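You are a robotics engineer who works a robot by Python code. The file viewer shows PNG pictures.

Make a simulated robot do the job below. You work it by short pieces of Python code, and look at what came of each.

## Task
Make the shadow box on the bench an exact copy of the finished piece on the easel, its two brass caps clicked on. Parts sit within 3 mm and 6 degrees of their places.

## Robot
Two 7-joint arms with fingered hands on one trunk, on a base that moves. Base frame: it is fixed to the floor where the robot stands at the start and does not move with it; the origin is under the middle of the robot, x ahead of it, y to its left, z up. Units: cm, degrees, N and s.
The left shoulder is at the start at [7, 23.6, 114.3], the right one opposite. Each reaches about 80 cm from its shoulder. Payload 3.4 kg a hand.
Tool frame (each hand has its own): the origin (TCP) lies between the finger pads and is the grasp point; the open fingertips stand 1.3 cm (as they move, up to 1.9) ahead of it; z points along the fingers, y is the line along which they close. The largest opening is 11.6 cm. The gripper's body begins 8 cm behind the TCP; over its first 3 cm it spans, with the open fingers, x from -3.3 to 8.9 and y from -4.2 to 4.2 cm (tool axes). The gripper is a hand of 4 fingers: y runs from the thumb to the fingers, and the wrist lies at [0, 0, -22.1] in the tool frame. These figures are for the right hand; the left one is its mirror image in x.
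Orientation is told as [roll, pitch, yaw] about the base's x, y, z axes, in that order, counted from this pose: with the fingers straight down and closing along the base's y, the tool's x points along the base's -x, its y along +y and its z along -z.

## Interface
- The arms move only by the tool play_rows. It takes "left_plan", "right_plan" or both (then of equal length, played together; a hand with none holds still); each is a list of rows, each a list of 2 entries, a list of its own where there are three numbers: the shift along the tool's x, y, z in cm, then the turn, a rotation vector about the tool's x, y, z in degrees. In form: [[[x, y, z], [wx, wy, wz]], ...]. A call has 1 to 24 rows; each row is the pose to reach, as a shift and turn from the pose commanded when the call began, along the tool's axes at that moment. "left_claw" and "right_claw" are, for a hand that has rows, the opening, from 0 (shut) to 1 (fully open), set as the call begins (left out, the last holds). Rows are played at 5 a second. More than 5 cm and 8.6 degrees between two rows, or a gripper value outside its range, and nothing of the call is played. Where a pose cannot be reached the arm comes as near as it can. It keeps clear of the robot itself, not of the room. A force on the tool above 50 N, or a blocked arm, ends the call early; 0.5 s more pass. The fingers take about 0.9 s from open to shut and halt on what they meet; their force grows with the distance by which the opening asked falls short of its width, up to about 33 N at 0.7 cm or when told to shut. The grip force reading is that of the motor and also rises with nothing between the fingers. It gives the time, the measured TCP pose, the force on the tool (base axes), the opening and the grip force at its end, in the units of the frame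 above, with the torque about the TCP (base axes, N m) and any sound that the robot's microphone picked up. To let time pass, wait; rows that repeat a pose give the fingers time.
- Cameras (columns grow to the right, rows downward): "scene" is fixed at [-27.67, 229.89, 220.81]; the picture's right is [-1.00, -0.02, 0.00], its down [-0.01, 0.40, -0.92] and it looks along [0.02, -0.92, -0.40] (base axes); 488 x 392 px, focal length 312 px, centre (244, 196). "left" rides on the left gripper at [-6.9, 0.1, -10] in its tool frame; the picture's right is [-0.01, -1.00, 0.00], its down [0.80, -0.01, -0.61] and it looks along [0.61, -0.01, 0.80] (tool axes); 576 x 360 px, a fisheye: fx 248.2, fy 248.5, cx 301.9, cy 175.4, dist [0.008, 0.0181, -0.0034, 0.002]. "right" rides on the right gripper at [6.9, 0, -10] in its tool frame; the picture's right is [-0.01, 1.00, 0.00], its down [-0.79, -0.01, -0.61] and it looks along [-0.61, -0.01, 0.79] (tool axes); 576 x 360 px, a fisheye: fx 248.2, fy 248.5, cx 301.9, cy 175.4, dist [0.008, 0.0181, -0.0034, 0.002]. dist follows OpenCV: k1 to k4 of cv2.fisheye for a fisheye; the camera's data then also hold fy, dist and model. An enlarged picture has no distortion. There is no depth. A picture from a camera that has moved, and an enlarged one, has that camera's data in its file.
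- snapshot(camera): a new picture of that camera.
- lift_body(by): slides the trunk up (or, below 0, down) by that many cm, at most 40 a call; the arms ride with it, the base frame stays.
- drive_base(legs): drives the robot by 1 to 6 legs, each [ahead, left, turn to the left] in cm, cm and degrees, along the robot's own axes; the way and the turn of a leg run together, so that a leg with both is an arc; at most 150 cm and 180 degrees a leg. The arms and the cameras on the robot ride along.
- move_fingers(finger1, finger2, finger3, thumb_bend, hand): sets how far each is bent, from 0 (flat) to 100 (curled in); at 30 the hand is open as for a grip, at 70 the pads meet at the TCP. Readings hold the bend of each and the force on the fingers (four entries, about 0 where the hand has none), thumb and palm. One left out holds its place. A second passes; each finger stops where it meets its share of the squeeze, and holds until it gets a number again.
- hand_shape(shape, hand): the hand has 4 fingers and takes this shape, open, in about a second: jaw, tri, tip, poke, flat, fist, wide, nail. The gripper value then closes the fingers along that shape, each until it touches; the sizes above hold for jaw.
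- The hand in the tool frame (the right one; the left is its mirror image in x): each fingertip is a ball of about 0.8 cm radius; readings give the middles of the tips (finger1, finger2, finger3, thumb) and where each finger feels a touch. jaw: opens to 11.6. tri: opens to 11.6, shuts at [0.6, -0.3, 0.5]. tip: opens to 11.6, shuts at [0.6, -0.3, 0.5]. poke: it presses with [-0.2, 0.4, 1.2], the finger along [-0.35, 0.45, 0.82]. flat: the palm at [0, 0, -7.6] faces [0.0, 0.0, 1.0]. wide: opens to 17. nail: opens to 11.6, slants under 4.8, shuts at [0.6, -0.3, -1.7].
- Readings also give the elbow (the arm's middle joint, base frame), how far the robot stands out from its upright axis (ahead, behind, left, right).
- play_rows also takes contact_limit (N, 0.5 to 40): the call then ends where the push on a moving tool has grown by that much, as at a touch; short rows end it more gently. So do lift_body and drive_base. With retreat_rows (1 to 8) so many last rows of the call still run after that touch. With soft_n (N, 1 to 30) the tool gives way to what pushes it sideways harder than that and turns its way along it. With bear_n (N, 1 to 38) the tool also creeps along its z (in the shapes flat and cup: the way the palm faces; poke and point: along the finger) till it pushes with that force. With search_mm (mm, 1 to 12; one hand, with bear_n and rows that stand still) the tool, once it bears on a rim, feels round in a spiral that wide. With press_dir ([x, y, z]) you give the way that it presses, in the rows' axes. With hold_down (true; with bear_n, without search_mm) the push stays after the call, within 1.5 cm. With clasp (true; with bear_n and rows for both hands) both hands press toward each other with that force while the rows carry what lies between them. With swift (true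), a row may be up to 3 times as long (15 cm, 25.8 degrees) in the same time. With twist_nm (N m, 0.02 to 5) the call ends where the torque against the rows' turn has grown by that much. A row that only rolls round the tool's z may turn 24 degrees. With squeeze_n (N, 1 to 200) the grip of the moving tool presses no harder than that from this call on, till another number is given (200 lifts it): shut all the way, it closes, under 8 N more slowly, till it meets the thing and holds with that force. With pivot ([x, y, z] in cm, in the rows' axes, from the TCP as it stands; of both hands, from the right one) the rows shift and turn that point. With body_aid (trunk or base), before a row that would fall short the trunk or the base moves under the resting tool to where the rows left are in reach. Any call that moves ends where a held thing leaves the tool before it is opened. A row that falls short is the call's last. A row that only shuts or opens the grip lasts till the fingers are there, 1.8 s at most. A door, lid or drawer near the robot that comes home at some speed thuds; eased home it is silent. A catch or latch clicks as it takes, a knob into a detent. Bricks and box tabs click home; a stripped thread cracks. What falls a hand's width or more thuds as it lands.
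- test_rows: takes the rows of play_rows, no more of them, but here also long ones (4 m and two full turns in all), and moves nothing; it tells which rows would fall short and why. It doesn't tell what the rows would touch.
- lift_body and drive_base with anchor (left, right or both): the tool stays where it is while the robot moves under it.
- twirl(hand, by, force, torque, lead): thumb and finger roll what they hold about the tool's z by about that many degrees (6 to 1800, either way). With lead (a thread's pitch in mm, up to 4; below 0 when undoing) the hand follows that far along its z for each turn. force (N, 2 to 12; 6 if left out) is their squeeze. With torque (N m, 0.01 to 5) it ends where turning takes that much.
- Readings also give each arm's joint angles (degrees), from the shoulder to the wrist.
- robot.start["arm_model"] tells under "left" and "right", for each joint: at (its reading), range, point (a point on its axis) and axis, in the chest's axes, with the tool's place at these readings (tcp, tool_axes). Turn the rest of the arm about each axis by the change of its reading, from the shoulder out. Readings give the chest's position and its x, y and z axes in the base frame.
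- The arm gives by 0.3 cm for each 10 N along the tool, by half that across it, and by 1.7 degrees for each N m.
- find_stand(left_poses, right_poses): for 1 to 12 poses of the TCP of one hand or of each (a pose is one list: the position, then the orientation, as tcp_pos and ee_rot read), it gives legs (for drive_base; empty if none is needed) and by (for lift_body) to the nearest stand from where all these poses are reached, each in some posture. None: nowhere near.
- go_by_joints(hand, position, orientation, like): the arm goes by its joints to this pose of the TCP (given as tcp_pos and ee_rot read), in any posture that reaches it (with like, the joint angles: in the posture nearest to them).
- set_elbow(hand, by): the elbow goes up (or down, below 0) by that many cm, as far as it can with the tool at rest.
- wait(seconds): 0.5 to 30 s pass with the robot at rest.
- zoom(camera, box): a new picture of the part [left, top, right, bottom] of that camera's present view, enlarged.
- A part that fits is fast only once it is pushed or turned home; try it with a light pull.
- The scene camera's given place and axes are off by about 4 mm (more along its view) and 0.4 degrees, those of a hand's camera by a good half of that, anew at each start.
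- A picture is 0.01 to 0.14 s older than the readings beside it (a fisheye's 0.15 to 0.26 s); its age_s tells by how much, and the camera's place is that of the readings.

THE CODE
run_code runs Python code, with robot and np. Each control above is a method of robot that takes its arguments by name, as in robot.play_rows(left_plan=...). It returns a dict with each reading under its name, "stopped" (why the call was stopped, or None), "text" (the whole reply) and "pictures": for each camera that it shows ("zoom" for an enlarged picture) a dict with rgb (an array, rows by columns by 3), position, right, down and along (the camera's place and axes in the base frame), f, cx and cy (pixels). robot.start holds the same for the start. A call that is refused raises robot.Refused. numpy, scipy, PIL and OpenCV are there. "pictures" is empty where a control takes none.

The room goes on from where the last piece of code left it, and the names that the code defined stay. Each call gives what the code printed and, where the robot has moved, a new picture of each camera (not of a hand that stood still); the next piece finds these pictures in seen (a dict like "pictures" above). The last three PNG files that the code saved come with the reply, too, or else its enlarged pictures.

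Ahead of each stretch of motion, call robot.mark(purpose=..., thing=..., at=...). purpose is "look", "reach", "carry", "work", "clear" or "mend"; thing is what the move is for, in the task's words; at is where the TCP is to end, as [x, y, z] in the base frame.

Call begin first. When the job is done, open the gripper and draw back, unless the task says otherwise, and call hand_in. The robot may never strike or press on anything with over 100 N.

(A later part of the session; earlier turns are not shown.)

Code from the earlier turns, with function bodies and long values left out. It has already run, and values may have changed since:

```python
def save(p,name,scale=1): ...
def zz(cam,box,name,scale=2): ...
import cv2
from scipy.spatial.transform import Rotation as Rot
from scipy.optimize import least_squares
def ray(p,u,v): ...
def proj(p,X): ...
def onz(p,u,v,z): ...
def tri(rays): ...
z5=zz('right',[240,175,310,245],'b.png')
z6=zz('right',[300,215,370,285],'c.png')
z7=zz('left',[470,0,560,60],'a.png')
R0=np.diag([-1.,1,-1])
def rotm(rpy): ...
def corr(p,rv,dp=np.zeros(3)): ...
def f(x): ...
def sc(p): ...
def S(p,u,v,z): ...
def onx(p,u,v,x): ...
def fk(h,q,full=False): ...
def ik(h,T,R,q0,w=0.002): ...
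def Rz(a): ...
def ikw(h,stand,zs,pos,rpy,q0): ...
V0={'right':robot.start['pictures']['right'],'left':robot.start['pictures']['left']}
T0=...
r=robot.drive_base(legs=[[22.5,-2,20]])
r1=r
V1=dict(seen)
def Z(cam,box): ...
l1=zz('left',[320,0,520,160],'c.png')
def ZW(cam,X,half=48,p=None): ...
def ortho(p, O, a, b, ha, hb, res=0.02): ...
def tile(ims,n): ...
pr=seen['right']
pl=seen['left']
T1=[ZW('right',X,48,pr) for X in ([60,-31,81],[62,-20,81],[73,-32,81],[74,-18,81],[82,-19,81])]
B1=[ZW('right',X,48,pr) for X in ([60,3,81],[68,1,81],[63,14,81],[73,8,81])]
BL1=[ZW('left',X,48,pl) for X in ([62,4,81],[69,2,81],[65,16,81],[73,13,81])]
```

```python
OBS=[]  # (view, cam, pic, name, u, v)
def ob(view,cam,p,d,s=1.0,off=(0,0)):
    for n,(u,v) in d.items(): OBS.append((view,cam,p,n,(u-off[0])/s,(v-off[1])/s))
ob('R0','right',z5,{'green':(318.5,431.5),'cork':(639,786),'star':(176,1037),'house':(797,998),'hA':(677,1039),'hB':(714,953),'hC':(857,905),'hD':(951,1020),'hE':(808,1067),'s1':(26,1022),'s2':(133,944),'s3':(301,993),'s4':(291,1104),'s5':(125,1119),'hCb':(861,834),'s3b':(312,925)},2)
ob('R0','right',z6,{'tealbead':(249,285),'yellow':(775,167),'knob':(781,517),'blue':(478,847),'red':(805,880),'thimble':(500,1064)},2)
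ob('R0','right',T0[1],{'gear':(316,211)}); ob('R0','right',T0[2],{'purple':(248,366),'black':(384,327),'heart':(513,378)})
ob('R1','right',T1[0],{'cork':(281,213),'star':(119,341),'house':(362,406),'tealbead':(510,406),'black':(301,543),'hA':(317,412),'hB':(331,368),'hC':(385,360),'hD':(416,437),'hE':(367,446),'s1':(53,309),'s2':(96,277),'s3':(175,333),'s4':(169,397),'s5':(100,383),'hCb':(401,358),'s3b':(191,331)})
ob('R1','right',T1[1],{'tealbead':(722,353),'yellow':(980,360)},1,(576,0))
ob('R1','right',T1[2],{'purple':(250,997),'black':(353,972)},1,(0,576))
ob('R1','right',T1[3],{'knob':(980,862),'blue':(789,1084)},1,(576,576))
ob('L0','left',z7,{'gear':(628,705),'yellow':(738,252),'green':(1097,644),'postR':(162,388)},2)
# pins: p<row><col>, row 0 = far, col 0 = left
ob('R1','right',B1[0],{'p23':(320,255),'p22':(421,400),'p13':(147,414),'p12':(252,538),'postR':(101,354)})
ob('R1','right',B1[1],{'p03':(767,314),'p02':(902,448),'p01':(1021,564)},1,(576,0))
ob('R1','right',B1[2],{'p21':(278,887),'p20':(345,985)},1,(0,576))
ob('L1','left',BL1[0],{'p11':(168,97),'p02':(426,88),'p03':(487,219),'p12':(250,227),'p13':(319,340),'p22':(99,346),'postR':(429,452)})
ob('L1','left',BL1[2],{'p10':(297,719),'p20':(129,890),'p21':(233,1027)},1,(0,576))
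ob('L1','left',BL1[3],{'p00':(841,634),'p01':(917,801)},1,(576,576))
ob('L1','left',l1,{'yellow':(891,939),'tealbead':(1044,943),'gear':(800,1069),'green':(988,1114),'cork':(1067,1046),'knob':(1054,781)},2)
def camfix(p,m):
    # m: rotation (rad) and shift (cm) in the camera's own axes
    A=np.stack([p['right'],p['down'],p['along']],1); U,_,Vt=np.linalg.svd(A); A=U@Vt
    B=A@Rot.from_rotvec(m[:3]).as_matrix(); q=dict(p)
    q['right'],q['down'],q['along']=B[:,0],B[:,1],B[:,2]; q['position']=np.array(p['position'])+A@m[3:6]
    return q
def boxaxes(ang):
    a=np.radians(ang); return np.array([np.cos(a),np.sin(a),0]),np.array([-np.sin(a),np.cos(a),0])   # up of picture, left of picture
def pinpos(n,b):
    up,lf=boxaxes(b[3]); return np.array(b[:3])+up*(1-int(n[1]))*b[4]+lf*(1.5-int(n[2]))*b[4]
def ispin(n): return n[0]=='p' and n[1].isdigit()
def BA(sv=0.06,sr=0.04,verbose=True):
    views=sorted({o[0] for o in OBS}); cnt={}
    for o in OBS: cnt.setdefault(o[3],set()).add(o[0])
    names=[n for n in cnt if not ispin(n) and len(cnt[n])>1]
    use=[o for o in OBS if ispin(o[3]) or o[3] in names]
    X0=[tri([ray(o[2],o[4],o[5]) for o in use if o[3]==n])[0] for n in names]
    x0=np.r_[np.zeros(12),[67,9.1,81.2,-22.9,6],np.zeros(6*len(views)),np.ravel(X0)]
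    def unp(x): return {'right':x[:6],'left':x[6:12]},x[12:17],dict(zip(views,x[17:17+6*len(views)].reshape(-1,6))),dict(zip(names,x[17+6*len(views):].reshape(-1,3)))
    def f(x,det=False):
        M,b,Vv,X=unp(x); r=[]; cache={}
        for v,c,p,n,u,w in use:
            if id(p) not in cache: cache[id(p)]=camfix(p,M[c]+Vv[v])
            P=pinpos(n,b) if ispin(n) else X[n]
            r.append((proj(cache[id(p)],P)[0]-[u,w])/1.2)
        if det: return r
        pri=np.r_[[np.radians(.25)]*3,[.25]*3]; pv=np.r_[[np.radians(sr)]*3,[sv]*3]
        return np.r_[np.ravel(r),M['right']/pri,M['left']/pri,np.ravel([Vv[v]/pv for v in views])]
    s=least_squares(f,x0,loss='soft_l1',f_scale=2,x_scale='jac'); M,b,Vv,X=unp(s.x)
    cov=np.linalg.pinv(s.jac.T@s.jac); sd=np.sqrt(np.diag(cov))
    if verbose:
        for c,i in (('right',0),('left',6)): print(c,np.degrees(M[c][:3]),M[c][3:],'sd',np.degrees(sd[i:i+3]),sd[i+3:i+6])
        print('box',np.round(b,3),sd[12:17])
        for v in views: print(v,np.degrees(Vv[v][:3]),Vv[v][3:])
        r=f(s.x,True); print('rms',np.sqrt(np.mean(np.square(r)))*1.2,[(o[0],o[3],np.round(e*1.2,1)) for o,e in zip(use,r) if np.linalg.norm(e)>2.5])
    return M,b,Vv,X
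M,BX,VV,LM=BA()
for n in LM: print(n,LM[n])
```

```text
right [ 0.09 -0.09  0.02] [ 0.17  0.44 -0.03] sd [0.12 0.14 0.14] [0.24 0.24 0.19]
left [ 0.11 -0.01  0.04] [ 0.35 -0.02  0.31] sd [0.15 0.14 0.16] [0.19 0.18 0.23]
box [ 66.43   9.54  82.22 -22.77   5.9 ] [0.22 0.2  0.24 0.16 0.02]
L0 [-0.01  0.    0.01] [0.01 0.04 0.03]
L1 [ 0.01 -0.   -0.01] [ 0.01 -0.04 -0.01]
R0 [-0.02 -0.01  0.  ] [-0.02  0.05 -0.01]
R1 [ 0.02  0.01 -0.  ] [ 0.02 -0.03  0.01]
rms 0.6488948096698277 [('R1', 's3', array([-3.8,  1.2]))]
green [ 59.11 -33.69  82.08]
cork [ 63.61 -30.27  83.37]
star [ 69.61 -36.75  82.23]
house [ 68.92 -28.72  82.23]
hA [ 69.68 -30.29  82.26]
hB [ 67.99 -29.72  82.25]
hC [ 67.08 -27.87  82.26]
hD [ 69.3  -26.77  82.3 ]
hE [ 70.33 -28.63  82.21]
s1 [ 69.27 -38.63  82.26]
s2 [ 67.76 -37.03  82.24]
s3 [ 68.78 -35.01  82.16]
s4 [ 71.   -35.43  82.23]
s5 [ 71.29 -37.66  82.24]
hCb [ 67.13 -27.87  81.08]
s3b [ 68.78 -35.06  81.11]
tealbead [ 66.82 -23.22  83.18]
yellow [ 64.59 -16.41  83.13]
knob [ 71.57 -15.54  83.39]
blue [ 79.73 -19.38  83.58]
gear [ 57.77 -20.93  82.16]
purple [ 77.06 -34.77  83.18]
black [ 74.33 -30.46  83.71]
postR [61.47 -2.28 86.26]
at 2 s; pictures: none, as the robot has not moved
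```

```python
robot.mark(purpose='reach',thing='teal house trinket',at=[68.9,-28.7,88])
r=robot.hand_shape(shape='tip',hand='right')
def show(r,h='right'):
    print('t',r['t'],'stopped',r['stopped'],'tcp',r[h+'_tcp_pos'],r[h+'_ee_rot'],'F',r[h+'_wrist_force'],'Tq',r[h+'_torque'],'w',r[h+'_width'],'grip',r[h+'_finger_force'])
    print('  tips',r[h+'_fingertips'],'bend',r[h+'_bend'],'ff',r[h+'_finger forces'],'q',r[h+'_joint angles'])
    known=('t:','left_','right_','trunk travel','robot x','stands out','chest ')
    for l in r['text'].split('\n'):
        if not l.startswith(known): print('  >>',l)
show(r)
zf=zz('scene',[125,180,185,230],'a.png')
```

```text
t 2.9 stopped None tcp [64.71, -10.01, 103.82] [0.1, 0.1, 20.1] F [-0.4, -0.3, 0.6] Tq [0.01, 0.01, 0.0] w 11.63 grip 0.0
  tips [[1.82, 6.58, 0.44], [-1.92, 6.56, 0.48], [-1.88, -6.64, 0.45], [1.86, -6.63, 0.5]] bend [30.0, 30.0, 30.0, 30.0] ff [0.1, 0.1, 0.0, 0.1, 0.0, 0.0] q [73.5, 67.8, -47.3, 128.2, -77.3, 115.1, 150.9]
at 3 s; pictures: scene, left, a.png
```

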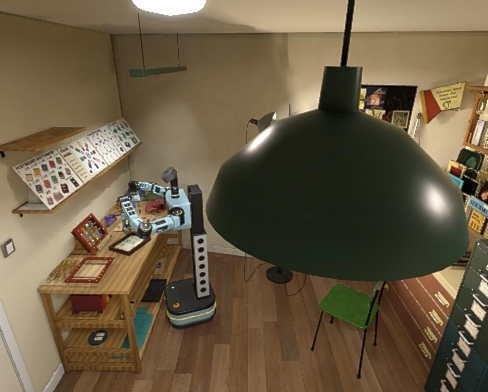

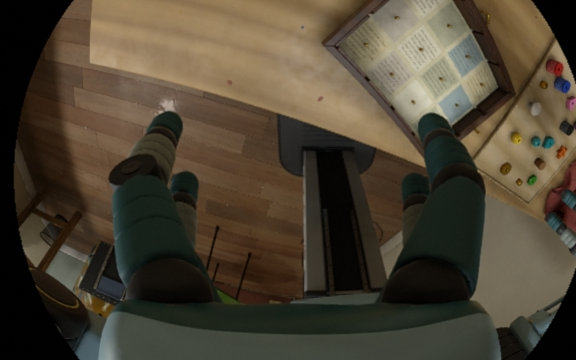

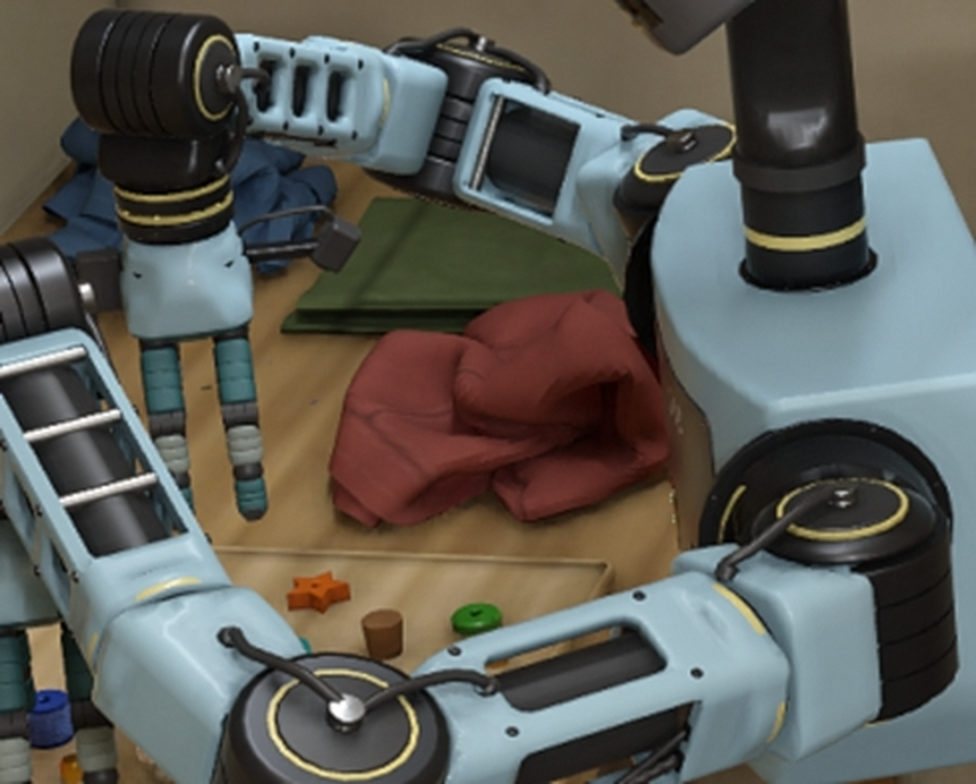

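```python
np.set_printoptions(precision=3)
for h in ('right','left'):
    p=robot.snapshot(camera=h)['pictures'][h]
    print(h,p['position'],V1[h]['position'],p['along'],V1[h]['along'],r[h+'_tcp_pos'],r1[h+'_tcp_pos'])
t=ZW('right',[60,3,81],48,pr)
g=lambda a: cv2.cvtColor(a['rgb'],cv2.COLOR_RGB2GRAY).astype(np.float32)
print(cv2.phaseCorrelate(g(t),g(B1[0])),t['cx'],B1[0]['cx'],t['position'],B1[0]['position'])
print(r['chest position'],r1['chest position'],r['robot x, y, heading'],r1['robot x, y, heading'])
```

```text
right [ 58.15 -12.34 113.96] [ 57.97 -12.55 114.03] [ 0.571  0.202 -0.796] [ 0.572  0.206 -0.794] [64.71, -10.01, 103.82] [64.41, -10.21, 104.11]
left [ 65.65  30.32 116.6 ] [ 65.25  30.03 116.83] [-0.571 -0.213 -0.793] [-0.569 -0.211 -0.795] [59.2, 27.91, 106.65] [58.91, 27.77, 107.01]
((-0.23458974205902905, -4.964904316584466), 0.30253503370432205) -216.8 -216.8 [ 58.15 -12.34 113.96] [ 57.97 -12.55 114.03]
[23.04, 2.05, 114.29] [22.83, 1.79, 114.29] [22.97, 1.63, 20.1] [22.97, 1.63, 20.1]
at 3 s; pictures: 056_zoom.png
```

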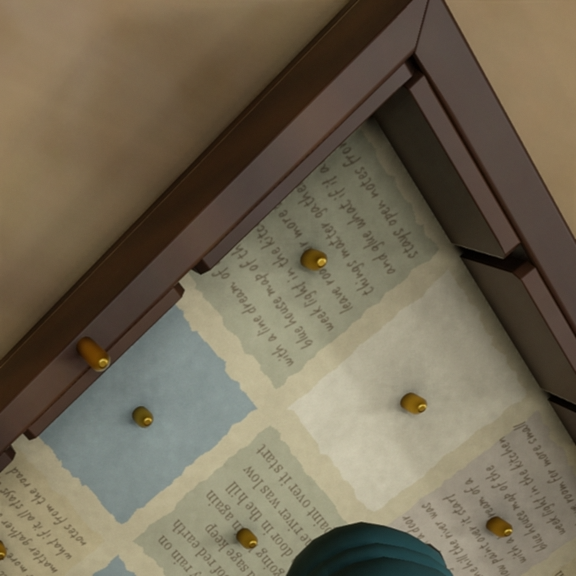

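```python
r2=r
T2=[ZW('right',X,48,pr) for X in ([60,-31,81],[62,-20,81],[73,-32,81],[74,-18,81],[82,-19,81])]
B2=[ZW('right',X,48,pr) for X in ([60,3,81],[68,1,81],[63,14,81],[73,8,81])]
BL2=[ZW('left',X,48,pl) for X in ([62,4,81],[69,2,81],[65,16,81],[73,13,81])]
l2=Z('left',[320,0,520,160])
mp={id(a):b for a,b in zip(T1+B1+BL1+[l1],T2+B2+BL2+[l2])}
g8=lambda a: cv2.cvtColor(a['rgb'],cv2.COLOR_RGB2GRAY)
new=[]
for o in OBS:
    if o[0] in('R1','L1'):
        b=mp[id(o[2])]; A=g8(o[2]).astype(np.float32); B=g8(b).astype(np.float32); B=np.clip(B*A.mean()/B.mean(),0,255)
        q,st,er=cv2.calcOpticalFlowPyrLK(A.astype(np.uint8),B.astype(np.uint8),np.float32([[o[4],o[5]]]),None,winSize=(15,15),maxLevel=2)
        new.append((o[0][0]+'2',o[1],b,o[3],float(q[0,0]),float(q[0,1])))
    else: new.append(o)
OBS=[o for o in new if not (o[0]=='R2' and o[3]=='s3')]
ob('R2','right',T2[4],{})
np.set_printoptions(precision=2)
M,BX,VV,LM=BA()
for n in LM: print(n,LM[n],end='; ')
save(tile([T2[4]['rgb'],T2[3]['rgb']],2),'a.png')
```

```text
right [ 0.02  0.1  -0.01] [-0.09  0.2  -0.09] sd [0.12 0.14 0.13] [0.22 0.21 0.19]
left [ 0.11 -0.    0.06] [-0.04  0.03  0.29] sd [0.15 0.14 0.16] [0.17 0.18 0.21]
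box [ 66.71   9.9   81.49 -22.68   5.99] [0.2  0.18 0.23 0.15 0.02]
L0 [-0.    0.   -0.02] [-0.05 -0.01  0.02]
L2 [ 0.   -0.    0.02] [ 0.04  0.01 -0.01]
R0 [ 0.01 -0.01 -0.01] [-0.03  0.   -0.01]
R2 [-0.01  0.02  0.01] [0.03 0.01 0.  ]
rms 1.3220973624274175 [('R0', 'knob', array([ 1.5, -8.9])), ('L2', 'knob', array([11.6,  4.2]))]
green [ 59.27 -33.93  81.58]; cork [ 63.81 -30.47  82.9 ]; star [ 69.98 -37.01  81.68]; house [ 69.26 -28.87  81.69]; hA [ 70.03 -30.46  81.73]; hB [ 68.32 -29.88  81.71]; hC [ 67.37 -28.02  81.73]; hD [ 69.64 -26.89  81.77]; hE [ 70.68 -28.77  81.67]; s1 [ 69.63 -38.92  81.71]; s2 [ 68.09 -37.3   81.7 ]; s4 [ 71.38 -35.67  81.68]; s5 [ 71.68 -37.93  81.69]; hCb [ 67.43 -28.01  80.53]; s3b [ 69.12 -35.29  80.55]; tealbead [ 67.13 -23.3   82.65]; yellow [ 64.88 -16.39  82.59]; knob [ 71.58 -15.54  82.9 ]; blue [ 80.07 -19.38  83.15]; gear [ 57.93 -21.    81.63]; purple [ 77.5  -34.98  82.66]; black [ 74.73 -30.61  83.19]; postR [61.71 -2.1  85.67];
at 3 s; pictures: a.png
```

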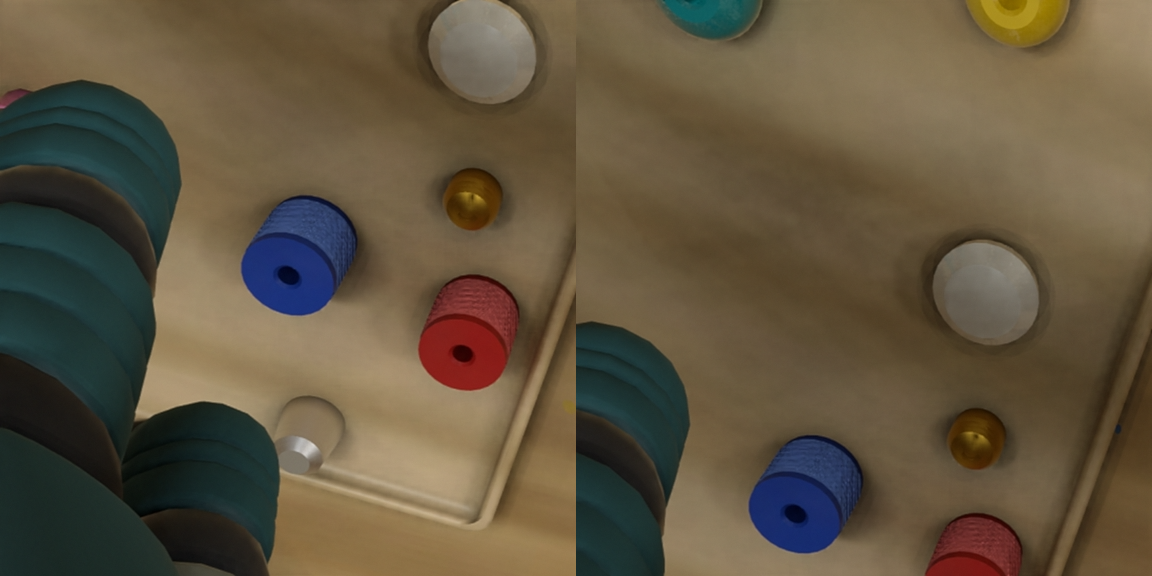

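```python
OBS=[o for o in OBS if not (o[3] in('knob',) and o[0] in('R2','L2')) and not (o[3]=='cork' and o[0]=='L2')]
ob('R2','right',T2[4],{'knob':(483,52),'red':(463,354),'thimble':(296,461)})
M,BX,VV,LM=BA()
for n in LM: print(n,LM[n],end='; ')
acc=[Z('scene',[68,210,114,256])['rgb'].astype(np.float32) for _ in range(4)]
im=cv2.resize(np.mean(acc,0),None,fx=2,fy=2,interpolation=cv2.INTER_CUBIC)
src=np.float32([(168,342),(500,44),(793,401),(515,716)]); k=38
dst=np.float32([(0,0),(29*k,0),(29*k,23.4*k),(0,23.4*k)])
save(np.clip(cv2.warpPerspective(im,cv2.getPerspectiveTransform(src,dst),(int(29*k),int(23.4*k)),flags=cv2.INTER_CUBIC),0,255).astype(np.uint8),'a.png')
def cf(p,h,v=None): return camfix(p,M[h]+(VV[v] if v else 0))
# top views of the flat trinkets (x to the right, y up)
ims=[]
for n,p,v,X in [('house',T2[0],'R2',LM['house']),('star',T2[0],'R2',LM['star']),('heart',T0[2],'R0',onz(cf(T0[2],'right','R0'),513,378,81.7)),('gear',T0[1],'R0',LM['gear']),('green',z5,'R0',LM['green']),('yellow',T2[1],'R2',LM['yellow'])]:
    ims.append(ortho(cf(p,'right',v),X,[1,0,0],[0,-1,0],2.4,2.4,0.0125)); LM[n]=X
save(tile(ims,3),'b.png'); print(LM['heart'])
```

```text
right [-0.04  0.1  -0.01] [-0.09  0.18 -0.1 ] sd [0.12 0.14 0.13] [0.22 0.2  0.19]
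left [ 0.11 -0.    0.02] [-0.04  0.03  0.29] sd [0.15 0.14 0.16] [0.17 0.18 0.21]
box [ 66.73   9.91  81.45 -22.66   6.  ] [0.2  0.18 0.23 0.15 0.02]
L0 [-0.    0.01 -0.01] [-0.04  0.    0.02]
L2 [ 0.   -0.01  0.02] [ 0.03 -0.   -0.  ]
R0 [ 0.   -0.   -0.01] [-0.02  0.01 -0.01]
R2 [-0.    0.    0.01] [0.01 0.   0.  ]
rms 0.5037839061876668 []
green [ 59.31 -33.91  81.58]; cork [ 63.8  -30.44  82.96]; star [ 69.96 -36.98  81.74]; house [ 69.24 -28.85  81.76]; hA [ 70.01 -30.44  81.8 ]; hB [ 68.3  -29.86  81.78]; hC [ 67.35 -28.    81.8 ]; hD [ 69.61 -26.88  81.85]; hE [ 70.66 -28.75  81.75]; s1 [ 69.61 -38.89  81.78]; s2 [ 68.08 -37.27  81.76]; s4 [ 71.35 -35.64  81.75]; s5 [ 71.66 -37.89  81.76]; hCb [ 67.41 -27.99  80.6 ]; s3b [ 69.11 -35.26  80.62]; tealbead [ 67.12 -23.29  82.7 ]; yellow [ 64.88 -16.38  82.63]; knob [ 71.81 -15.5   83.07]; blue [ 80.01 -19.37  83.26]; red [ 81.05 -14.13  83.24]; thimble [ 87.27 -18.46  82.87]; gear [ 57.95 -20.98  81.65]; purple [ 77.46 -34.95  82.74]; black [ 74.69 -30.59  83.27]; postR [61.72 -2.11 85.64]; [ 79.85 -26.88  81.7 ]
at 3 s; pictures: a.png, b.png
```

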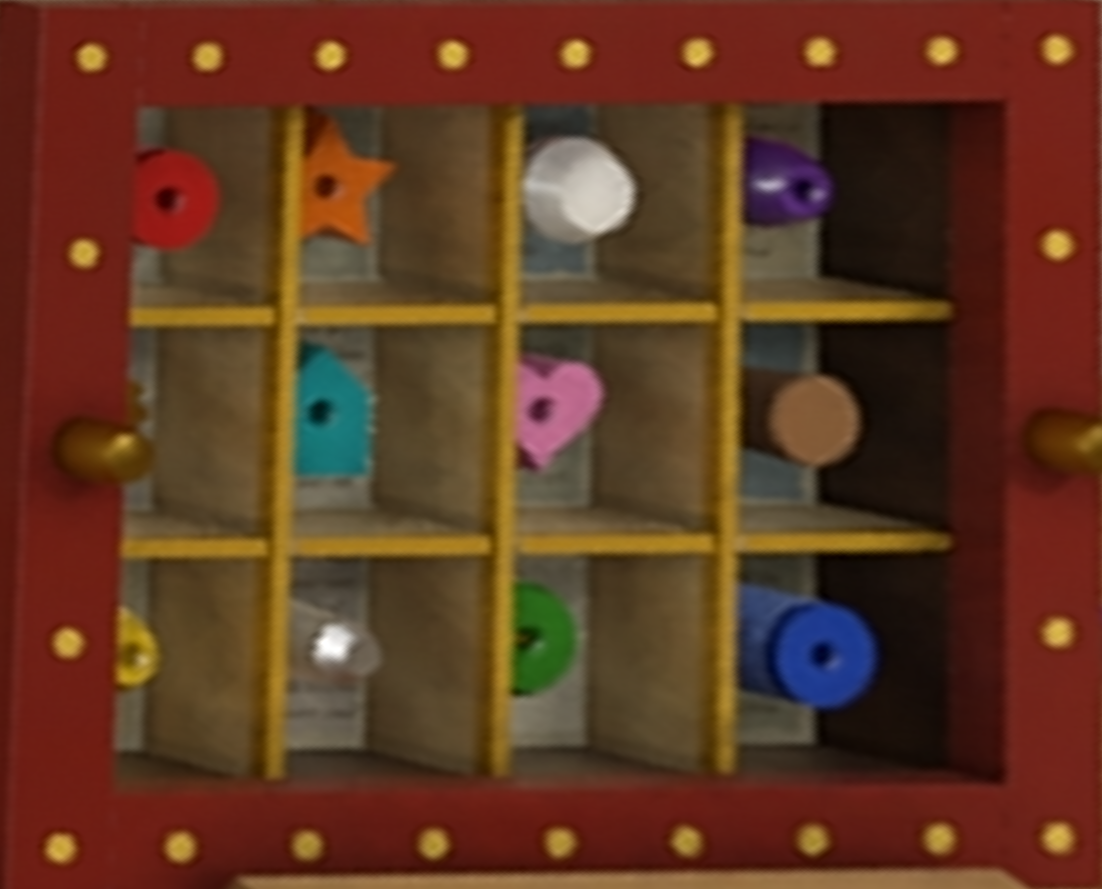

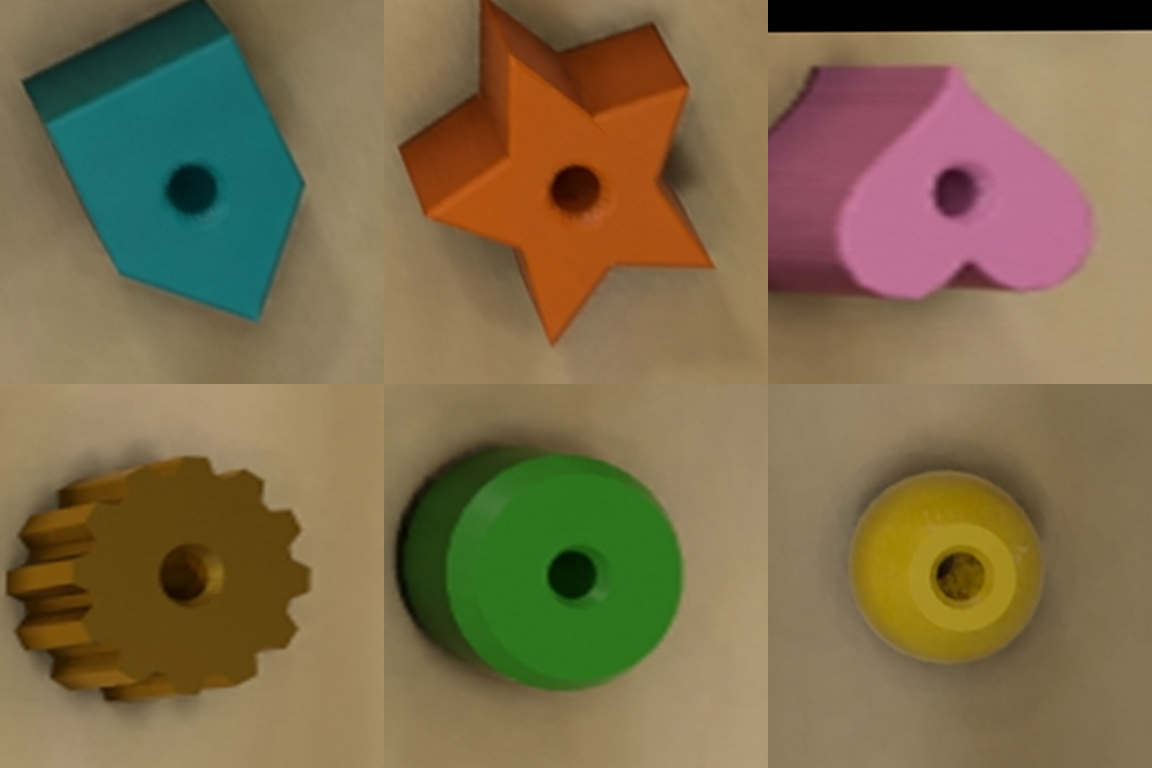

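```python
MOUNT={'right':[],'left':[]}
def addmount(h,r,p):
    T=np.array(r[h+'_tcp_pos']); R=rotm(r[h+'_ee_rot'])
    A=np.stack([p['right'],p['down'],p['along']],1)
    MOUNT[h].append((R.T@(np.array(p['position'])-T),R.T@A))
def mount(h):
    c=np.mean([m[0] for m in MOUNT[h]],0); A=np.mean([m[1] for m in MOUNT[h]],0); U,_,Vt=np.linalg.svd(A); return c,U@Vt
for h in ('left','right'):
    addmount(h,robot.start,V0[h]); addmount(h,r1,V1[h]); addmount(h,r2,robot.snapshot(camera=h)['pictures'][h])
def toolpose(h,p):
    c,A0=mount(h); A=np.stack([p['right'],p['down'],p['along']],1); U,_,Vt=np.linalg.svd(A); R=U@Vt@A0.T
    return np.array(p['position'])-R@c,R
def snap(h): return robot.snapshot(camera=h)['pictures'][h]
def pose(h): return toolpose(h,snap(h))
def rpy(R): return Rot.from_matrix(R@R0.T).as_euler('xyz',degrees=True)
def torows(T0,R0_,poses):
    return [[list(map(float,R0_.T@(T-T0))),list(map(float,Rot.from_matrix(R0_.T@R).as_rotvec(degrees=True)))] for T,R in poses]
def curve(pts,rad=3.0,n=400):
    # polyline with rounded corners, sampled evenly
    pts=[np.array(p,float) for p in pts]; out=[pts[0]]
    for i in range(1,len(pts)-1):
        a,b,c=pts[i-1],pts[i],pts[i+1]; la,lc=np.linalg.norm(a-b),np.linalg.norm(c-b)
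        ra=rad[i-1] if np.ndim(rad) else rad
        s=b+(a-b)/la*min(ra,la*(0.5 if i>1 else 0.8)); e=b+(c-b)/lc*min(ra,lc*(0.5 if i<len(pts)-2 else 0.8))
        for t in np.linspace(0,1,20): out.append((1-t)**2*s+2*t*(1-t)*b+t*t*e)
    out.append(pts[-1]); out=np.array(out); d=np.r_[0,np.cumsum(np.linalg.norm(np.diff(out,axis=0),axis=1))]
    return out,d
def plan(T0,Ra,pts,Rb,vmax=4.0,wmax=8.0,rad=3.0,turn=(0,1),rv=None,nmin=2):
    P,d=curve([T0]+list(pts),rad); L=max(d[-1],1e-6)
    rv=Rot.from_matrix(Ra.T@Rb).as_rotvec() if rv is None else rv
    for n in range(nmin,200):
        t=np.arange(n+1)/n; e=min(0.3,2.5/n)
        s=np.where(t<e,t*t/(2*e),np.where(t>1-e,1-e-(1-t)**2/(2*e),t-e/2))/(1-e)
        X=np.stack([np.interp(s*L,d,P[:,k]) for k in range(3)],1)
        w=np.clip((s-turn[0])/(turn[1]-turn[0]),0,1)
        if np.linalg.norm(np.diff(X,axis=0),axis=1).max()<=vmax and np.diff(w).max()*np.degrees(np.linalg.norm(rv))<=wmax: break
    return [(X[i],Ra@Rot.from_rotvec(rv*w[i]).as_matrix()) for i in range(1,n+1)]
LAST={}
def play(h,poses,start,claw=None,test=True,hold=0,**kw):
    global r
    T0,Ra=start; poses=list(poses)+[poses[-1]]*hold
    chunks=[poses] if len(poses)<=24 else [poses[:len(poses)//2],poses[len(poses)//2:]]
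    for ch in chunks:
        rows=torows(T0,Ra,ch)
        if test:
            t=robot.test_rows(**{h+'_plan':rows})['text']
            if 'short' in t and 'No row' not in t and 'no row' not in t: print('TEST:',t); raise RuntimeError('test')
        a={h+'_plan':rows}; a.update(kw)
        if claw is not None: a[h+'_claw']=float(claw); claw=None
        r=robot.play_rows(**a); LAST[h]=r
        if r['stopped']: break
        T0,Ra=ch[-1]
    if h in r['pictures']: addmount(h,r,r['pictures'][h])
    return r
st=pose('right'); print(st[0],rpy(st[1]))
Rg=rotm([0,0,116.5]); tgt=np.array([69.24,-28.85,87.0])-Rg@np.array([0.8,-0.3,0])
ps=plan(*st,[tgt+[0,0,5],tgt],Rg,turn=(0,0.95))
print(len(ps),robot.test_rows(right_plan=torows(*st,ps))['text'])
```

```text
[ 64.67 -10.07 103.89] [-0.03  0.11 19.98]
16 every row is in reach
right fingertips at the last pose, as now bent (base frame): [[63.5, -32.9, 86.6], [61.8, -29.5, 86.6], [73.6, -23.6, 86.6], [75.3, -27.0, 86.6]]
at 3 s; pictures: scene
```

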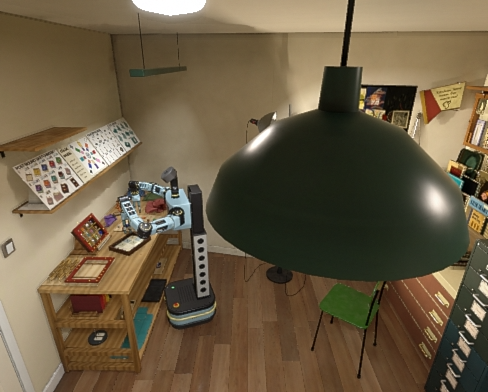

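```python
def play(h,poses,start,claw=None,test=True,hold=0,**kw):
    global r
    T0,Ra=start; poses=list(poses)+[poses[-1]]*hold
    chunks=[poses] if len(poses)<=24 else [poses[:len(poses)//2],poses[len(poses)//2:]]
    for ch in chunks:
        rows=torows(T0,Ra,ch)
        if test:
            t=robot.test_rows(**{h+'_plan':rows})['text']
            if 'every row is in reach' not in t: print('TEST:',t); raise RuntimeError('test')
        a={h+'_plan':rows}; a.update(kw)
        if claw is not None: a[h+'_claw']=float(claw); claw=None
        r=robot.play_rows(**a); LAST[h]=r
        if r['stopped']: break
        T0,Ra=ch[-1]
    addmount(h,r,r['pictures'][h] if h in r['pictures'] else snap(h))
    return r
robot.mark(purpose='reach',thing='teal house trinket',at=[float(x) for x in tgt])
play('right',ps,st,claw=3.7/11.6); show(r)
p=snap('right'); st=toolpose('right',p); print(st[0],rpy(st[1]),tgt, r['pictures']['right']['position'],p['position'])
h3=zz('right',[210,70,400,260],'a.png')
zf=zz('scene',[120,185,170,228],'b.png')
```

```text
t 7.5 stopped None tcp [68.52, -28.1, 87.11] [-0.1, -0.2, 116.4] F [0.2, 0.0, 1.2] Tq [-0.01, -0.04, 0.02] w 3.66 grip 0.1
  tips [[1.98, 2.73, 0.54], [-1.87, 2.63, 0.38], [-1.92, -2.68, 0.53], [1.88, -2.63, 0.51]] bend [57.0, 57.0, 57.0, 58.0] ff [0.0, 0.2, 0.0, 0.0, 0.1, 0.0] q [52.2, 105.7, -66.9, 122.4, -89.0, 73.1, 12.4]
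  >> right joints allow a turn about the tool's z of: [160.0, -180.0]
Traceback (most recent call last):
  File "code20", line 20, in <module>
    p=snap('right'); st=toolpose('right',p); print(st[0],rpy(st[1]),tgt, r['pictures']['right']['position'],p['position'])
                                                                         ~~~~~~~~~~~~~^^^^^^^^^
KeyError: 'right'
at 8 s; pictures: scene, right
```

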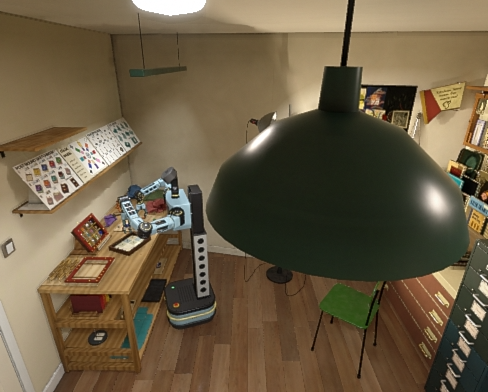

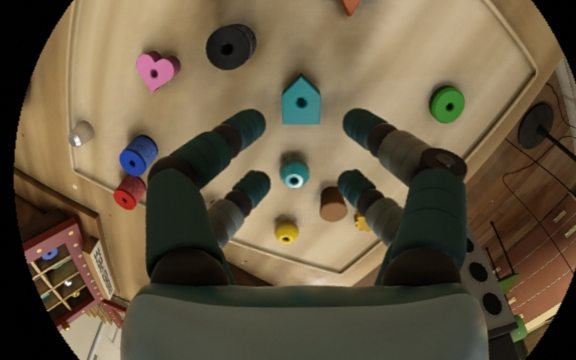

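```python
print(r['right_shape'])
robot.mark(purpose='reach',thing='teal house trinket',at=[68.4,-27.15,82.0])
r=robot.move_fingers(finger2=0,finger3=0,hand='right'); show(r)
p=snap('right'); addmount('right',r,p); st=toolpose('right',p); print(st[0],rpy(st[1]),tgt)
h3=zz('right',[210,70,400,260],'a.png')
zf=zz('scene',[120,185,170,228],'b.png')
```

```text
tip
t 8.9 stopped None tcp [68.52, -28.14, 87.12] [-0.1, -0.3, 116.4] F [0.2, 0.0, -0.6] Tq [0.0, -0.02, 0.03] w 3.81 grip 0.0
  tips [[1.98, 2.73, 0.54], [-1.86, 7.69, -0.29], [-1.95, -7.65, -0.29], [1.88, -2.63, 0.51]] bend [57.0, 19.0, 18.0, 58.0] ff [0.0, 0.1, 0.0, 0.0, 0.1, 0.0] q [52.2, 105.7, -66.9, 122.4, -88.9, 73.1, 12.3]
[ 68.48 -28.2   87.14] [ -0.26  -0.26 116.37] [ 68.61 -28.27  87.  ]
at 9 s; pictures: scene, a.png, b.png
```

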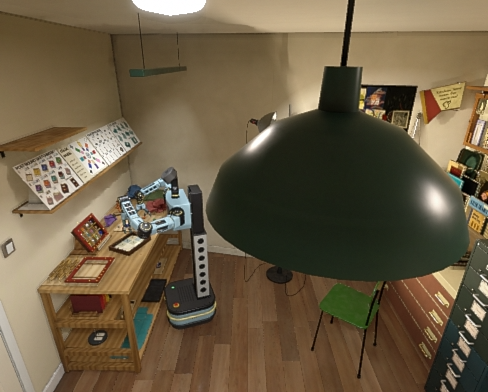

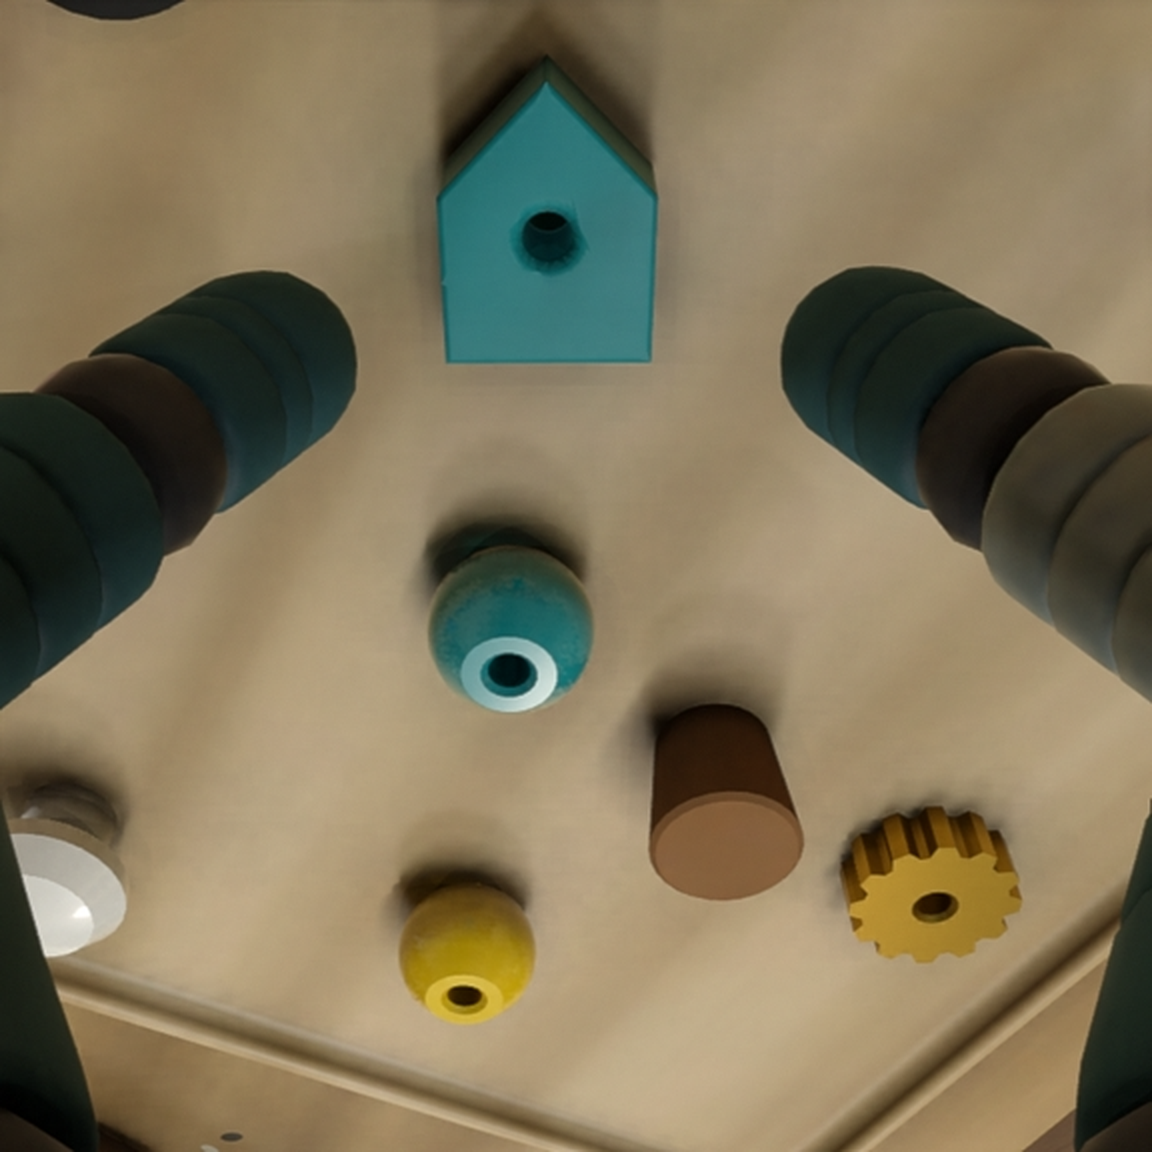

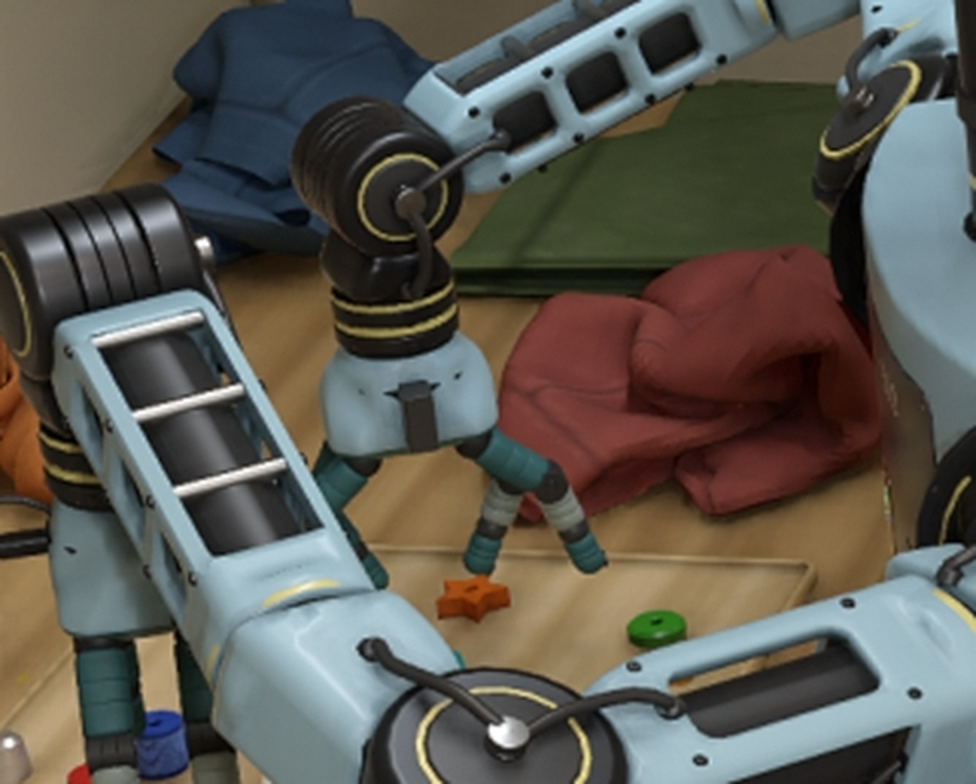

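```python
s=robot.snapshot(camera='right'); print(s['text']); print(s.keys())
print(robot.test_rows(right_plan=[[[0,0,0],[0,0,0]]])['text'])
zf=zz('scene',[125,200,165,228],'b.png'); save(s['pictures']['right'],'a.png',2)
```

```text
taken
dict_keys(['stopped', 'text', 'taken', 'pictures'])
every row is in reach
right fingertips at the last pose, as now bent (base frame): [[67.0, -31.1, 86.6], [60.8, -30.0, 87.4], [74.6, -23.1, 87.4], [71.7, -28.8, 86.6]]
at 9 s; pictures: scene, b.png, a.png
```

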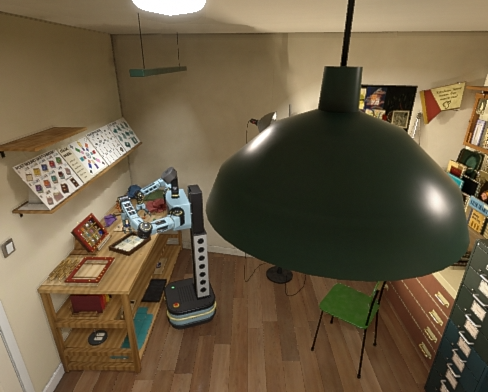

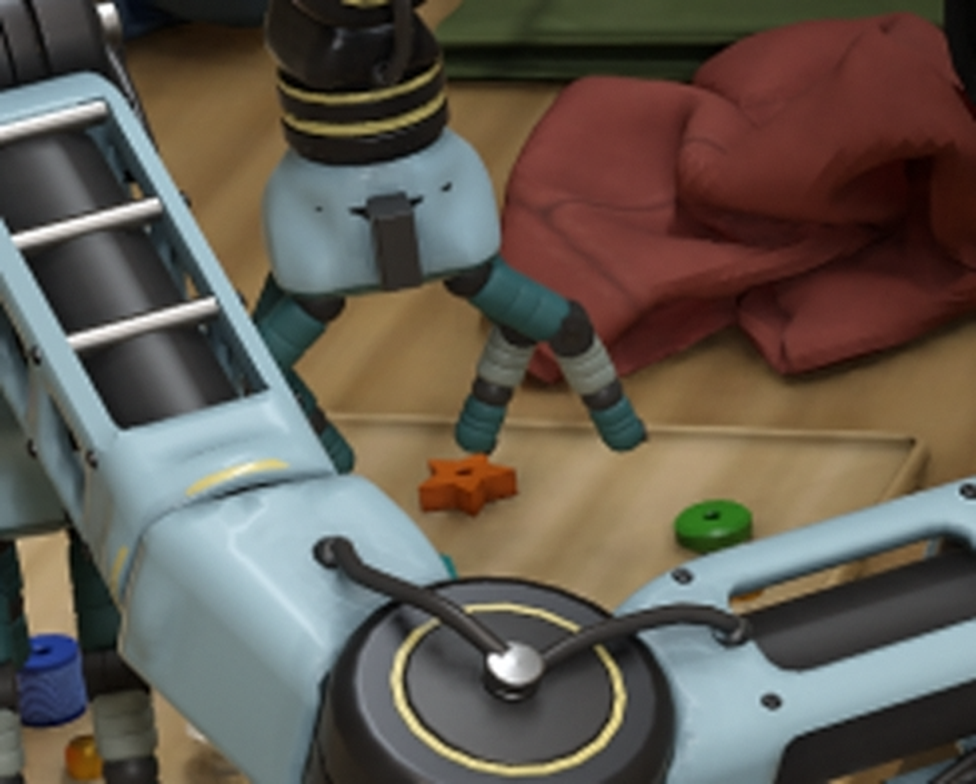

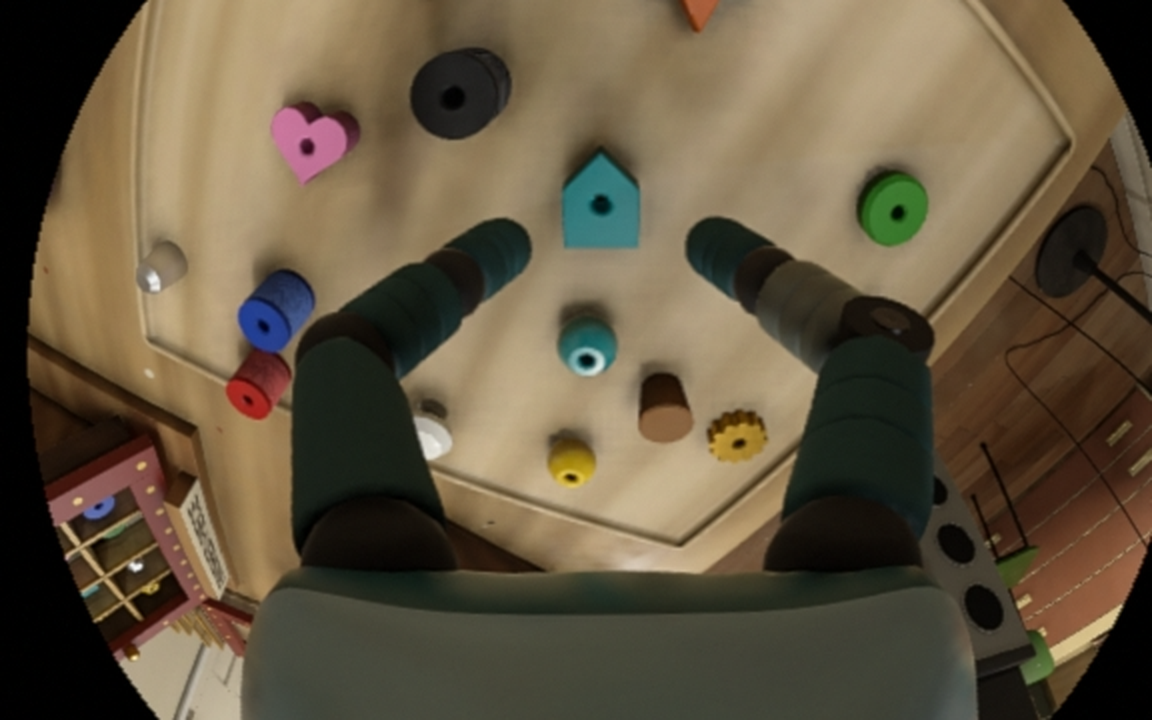

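```python
print(r['right_elbow'])
p3=snap('right')
T3={n:ZW('right',LM[n],48,p3) for n in ('house','heart','green','yellow','blue','black')}
T3['star']=Z('right',[300,0,396,96])
def mark(p,X,col=(255,0,0),im=None,rad=3):
    im=p['rgb'].copy() if im is None else im
    for u,v in proj(p,X):
        if abs(u)<5000 and abs(v)<5000: cv2.circle(im,(int(round((u-.5)*16)),int(round((v-.5)*16))),rad*16,col,1,cv2.LINE_AA,4)
    return im
names=['green','cork','star','house','tealbead','yellow','knob','blue','red','thimble','gear','purple','black','heart']
save(tile([mark(cf(T3[k],'right'),[LM[n] for n in names]) for k in ('house','heart','green','yellow')],2),'a.png')
print('cork now',onz(cf(h3,'right'),727/2,845/2,82.96))
# box corners
for n,a,b in [('near-left',(B2[2],549,1006+5-576),(l2,20/2,627/2)),('far-right',(B2[1],3,357+5),(l2,903/2,727/2))]:
    pass
zl=ZW('left',[66,9,82],100); save(zl,'b.png',2)
zs=zz('scene',[100,205,165,262],'c.png')
```

```text
[43.76, -44.04, 118.23]
cork now [ 62.59 -22.1   82.96]
at 9 s; pictures: a.png, b.png, c.png
```

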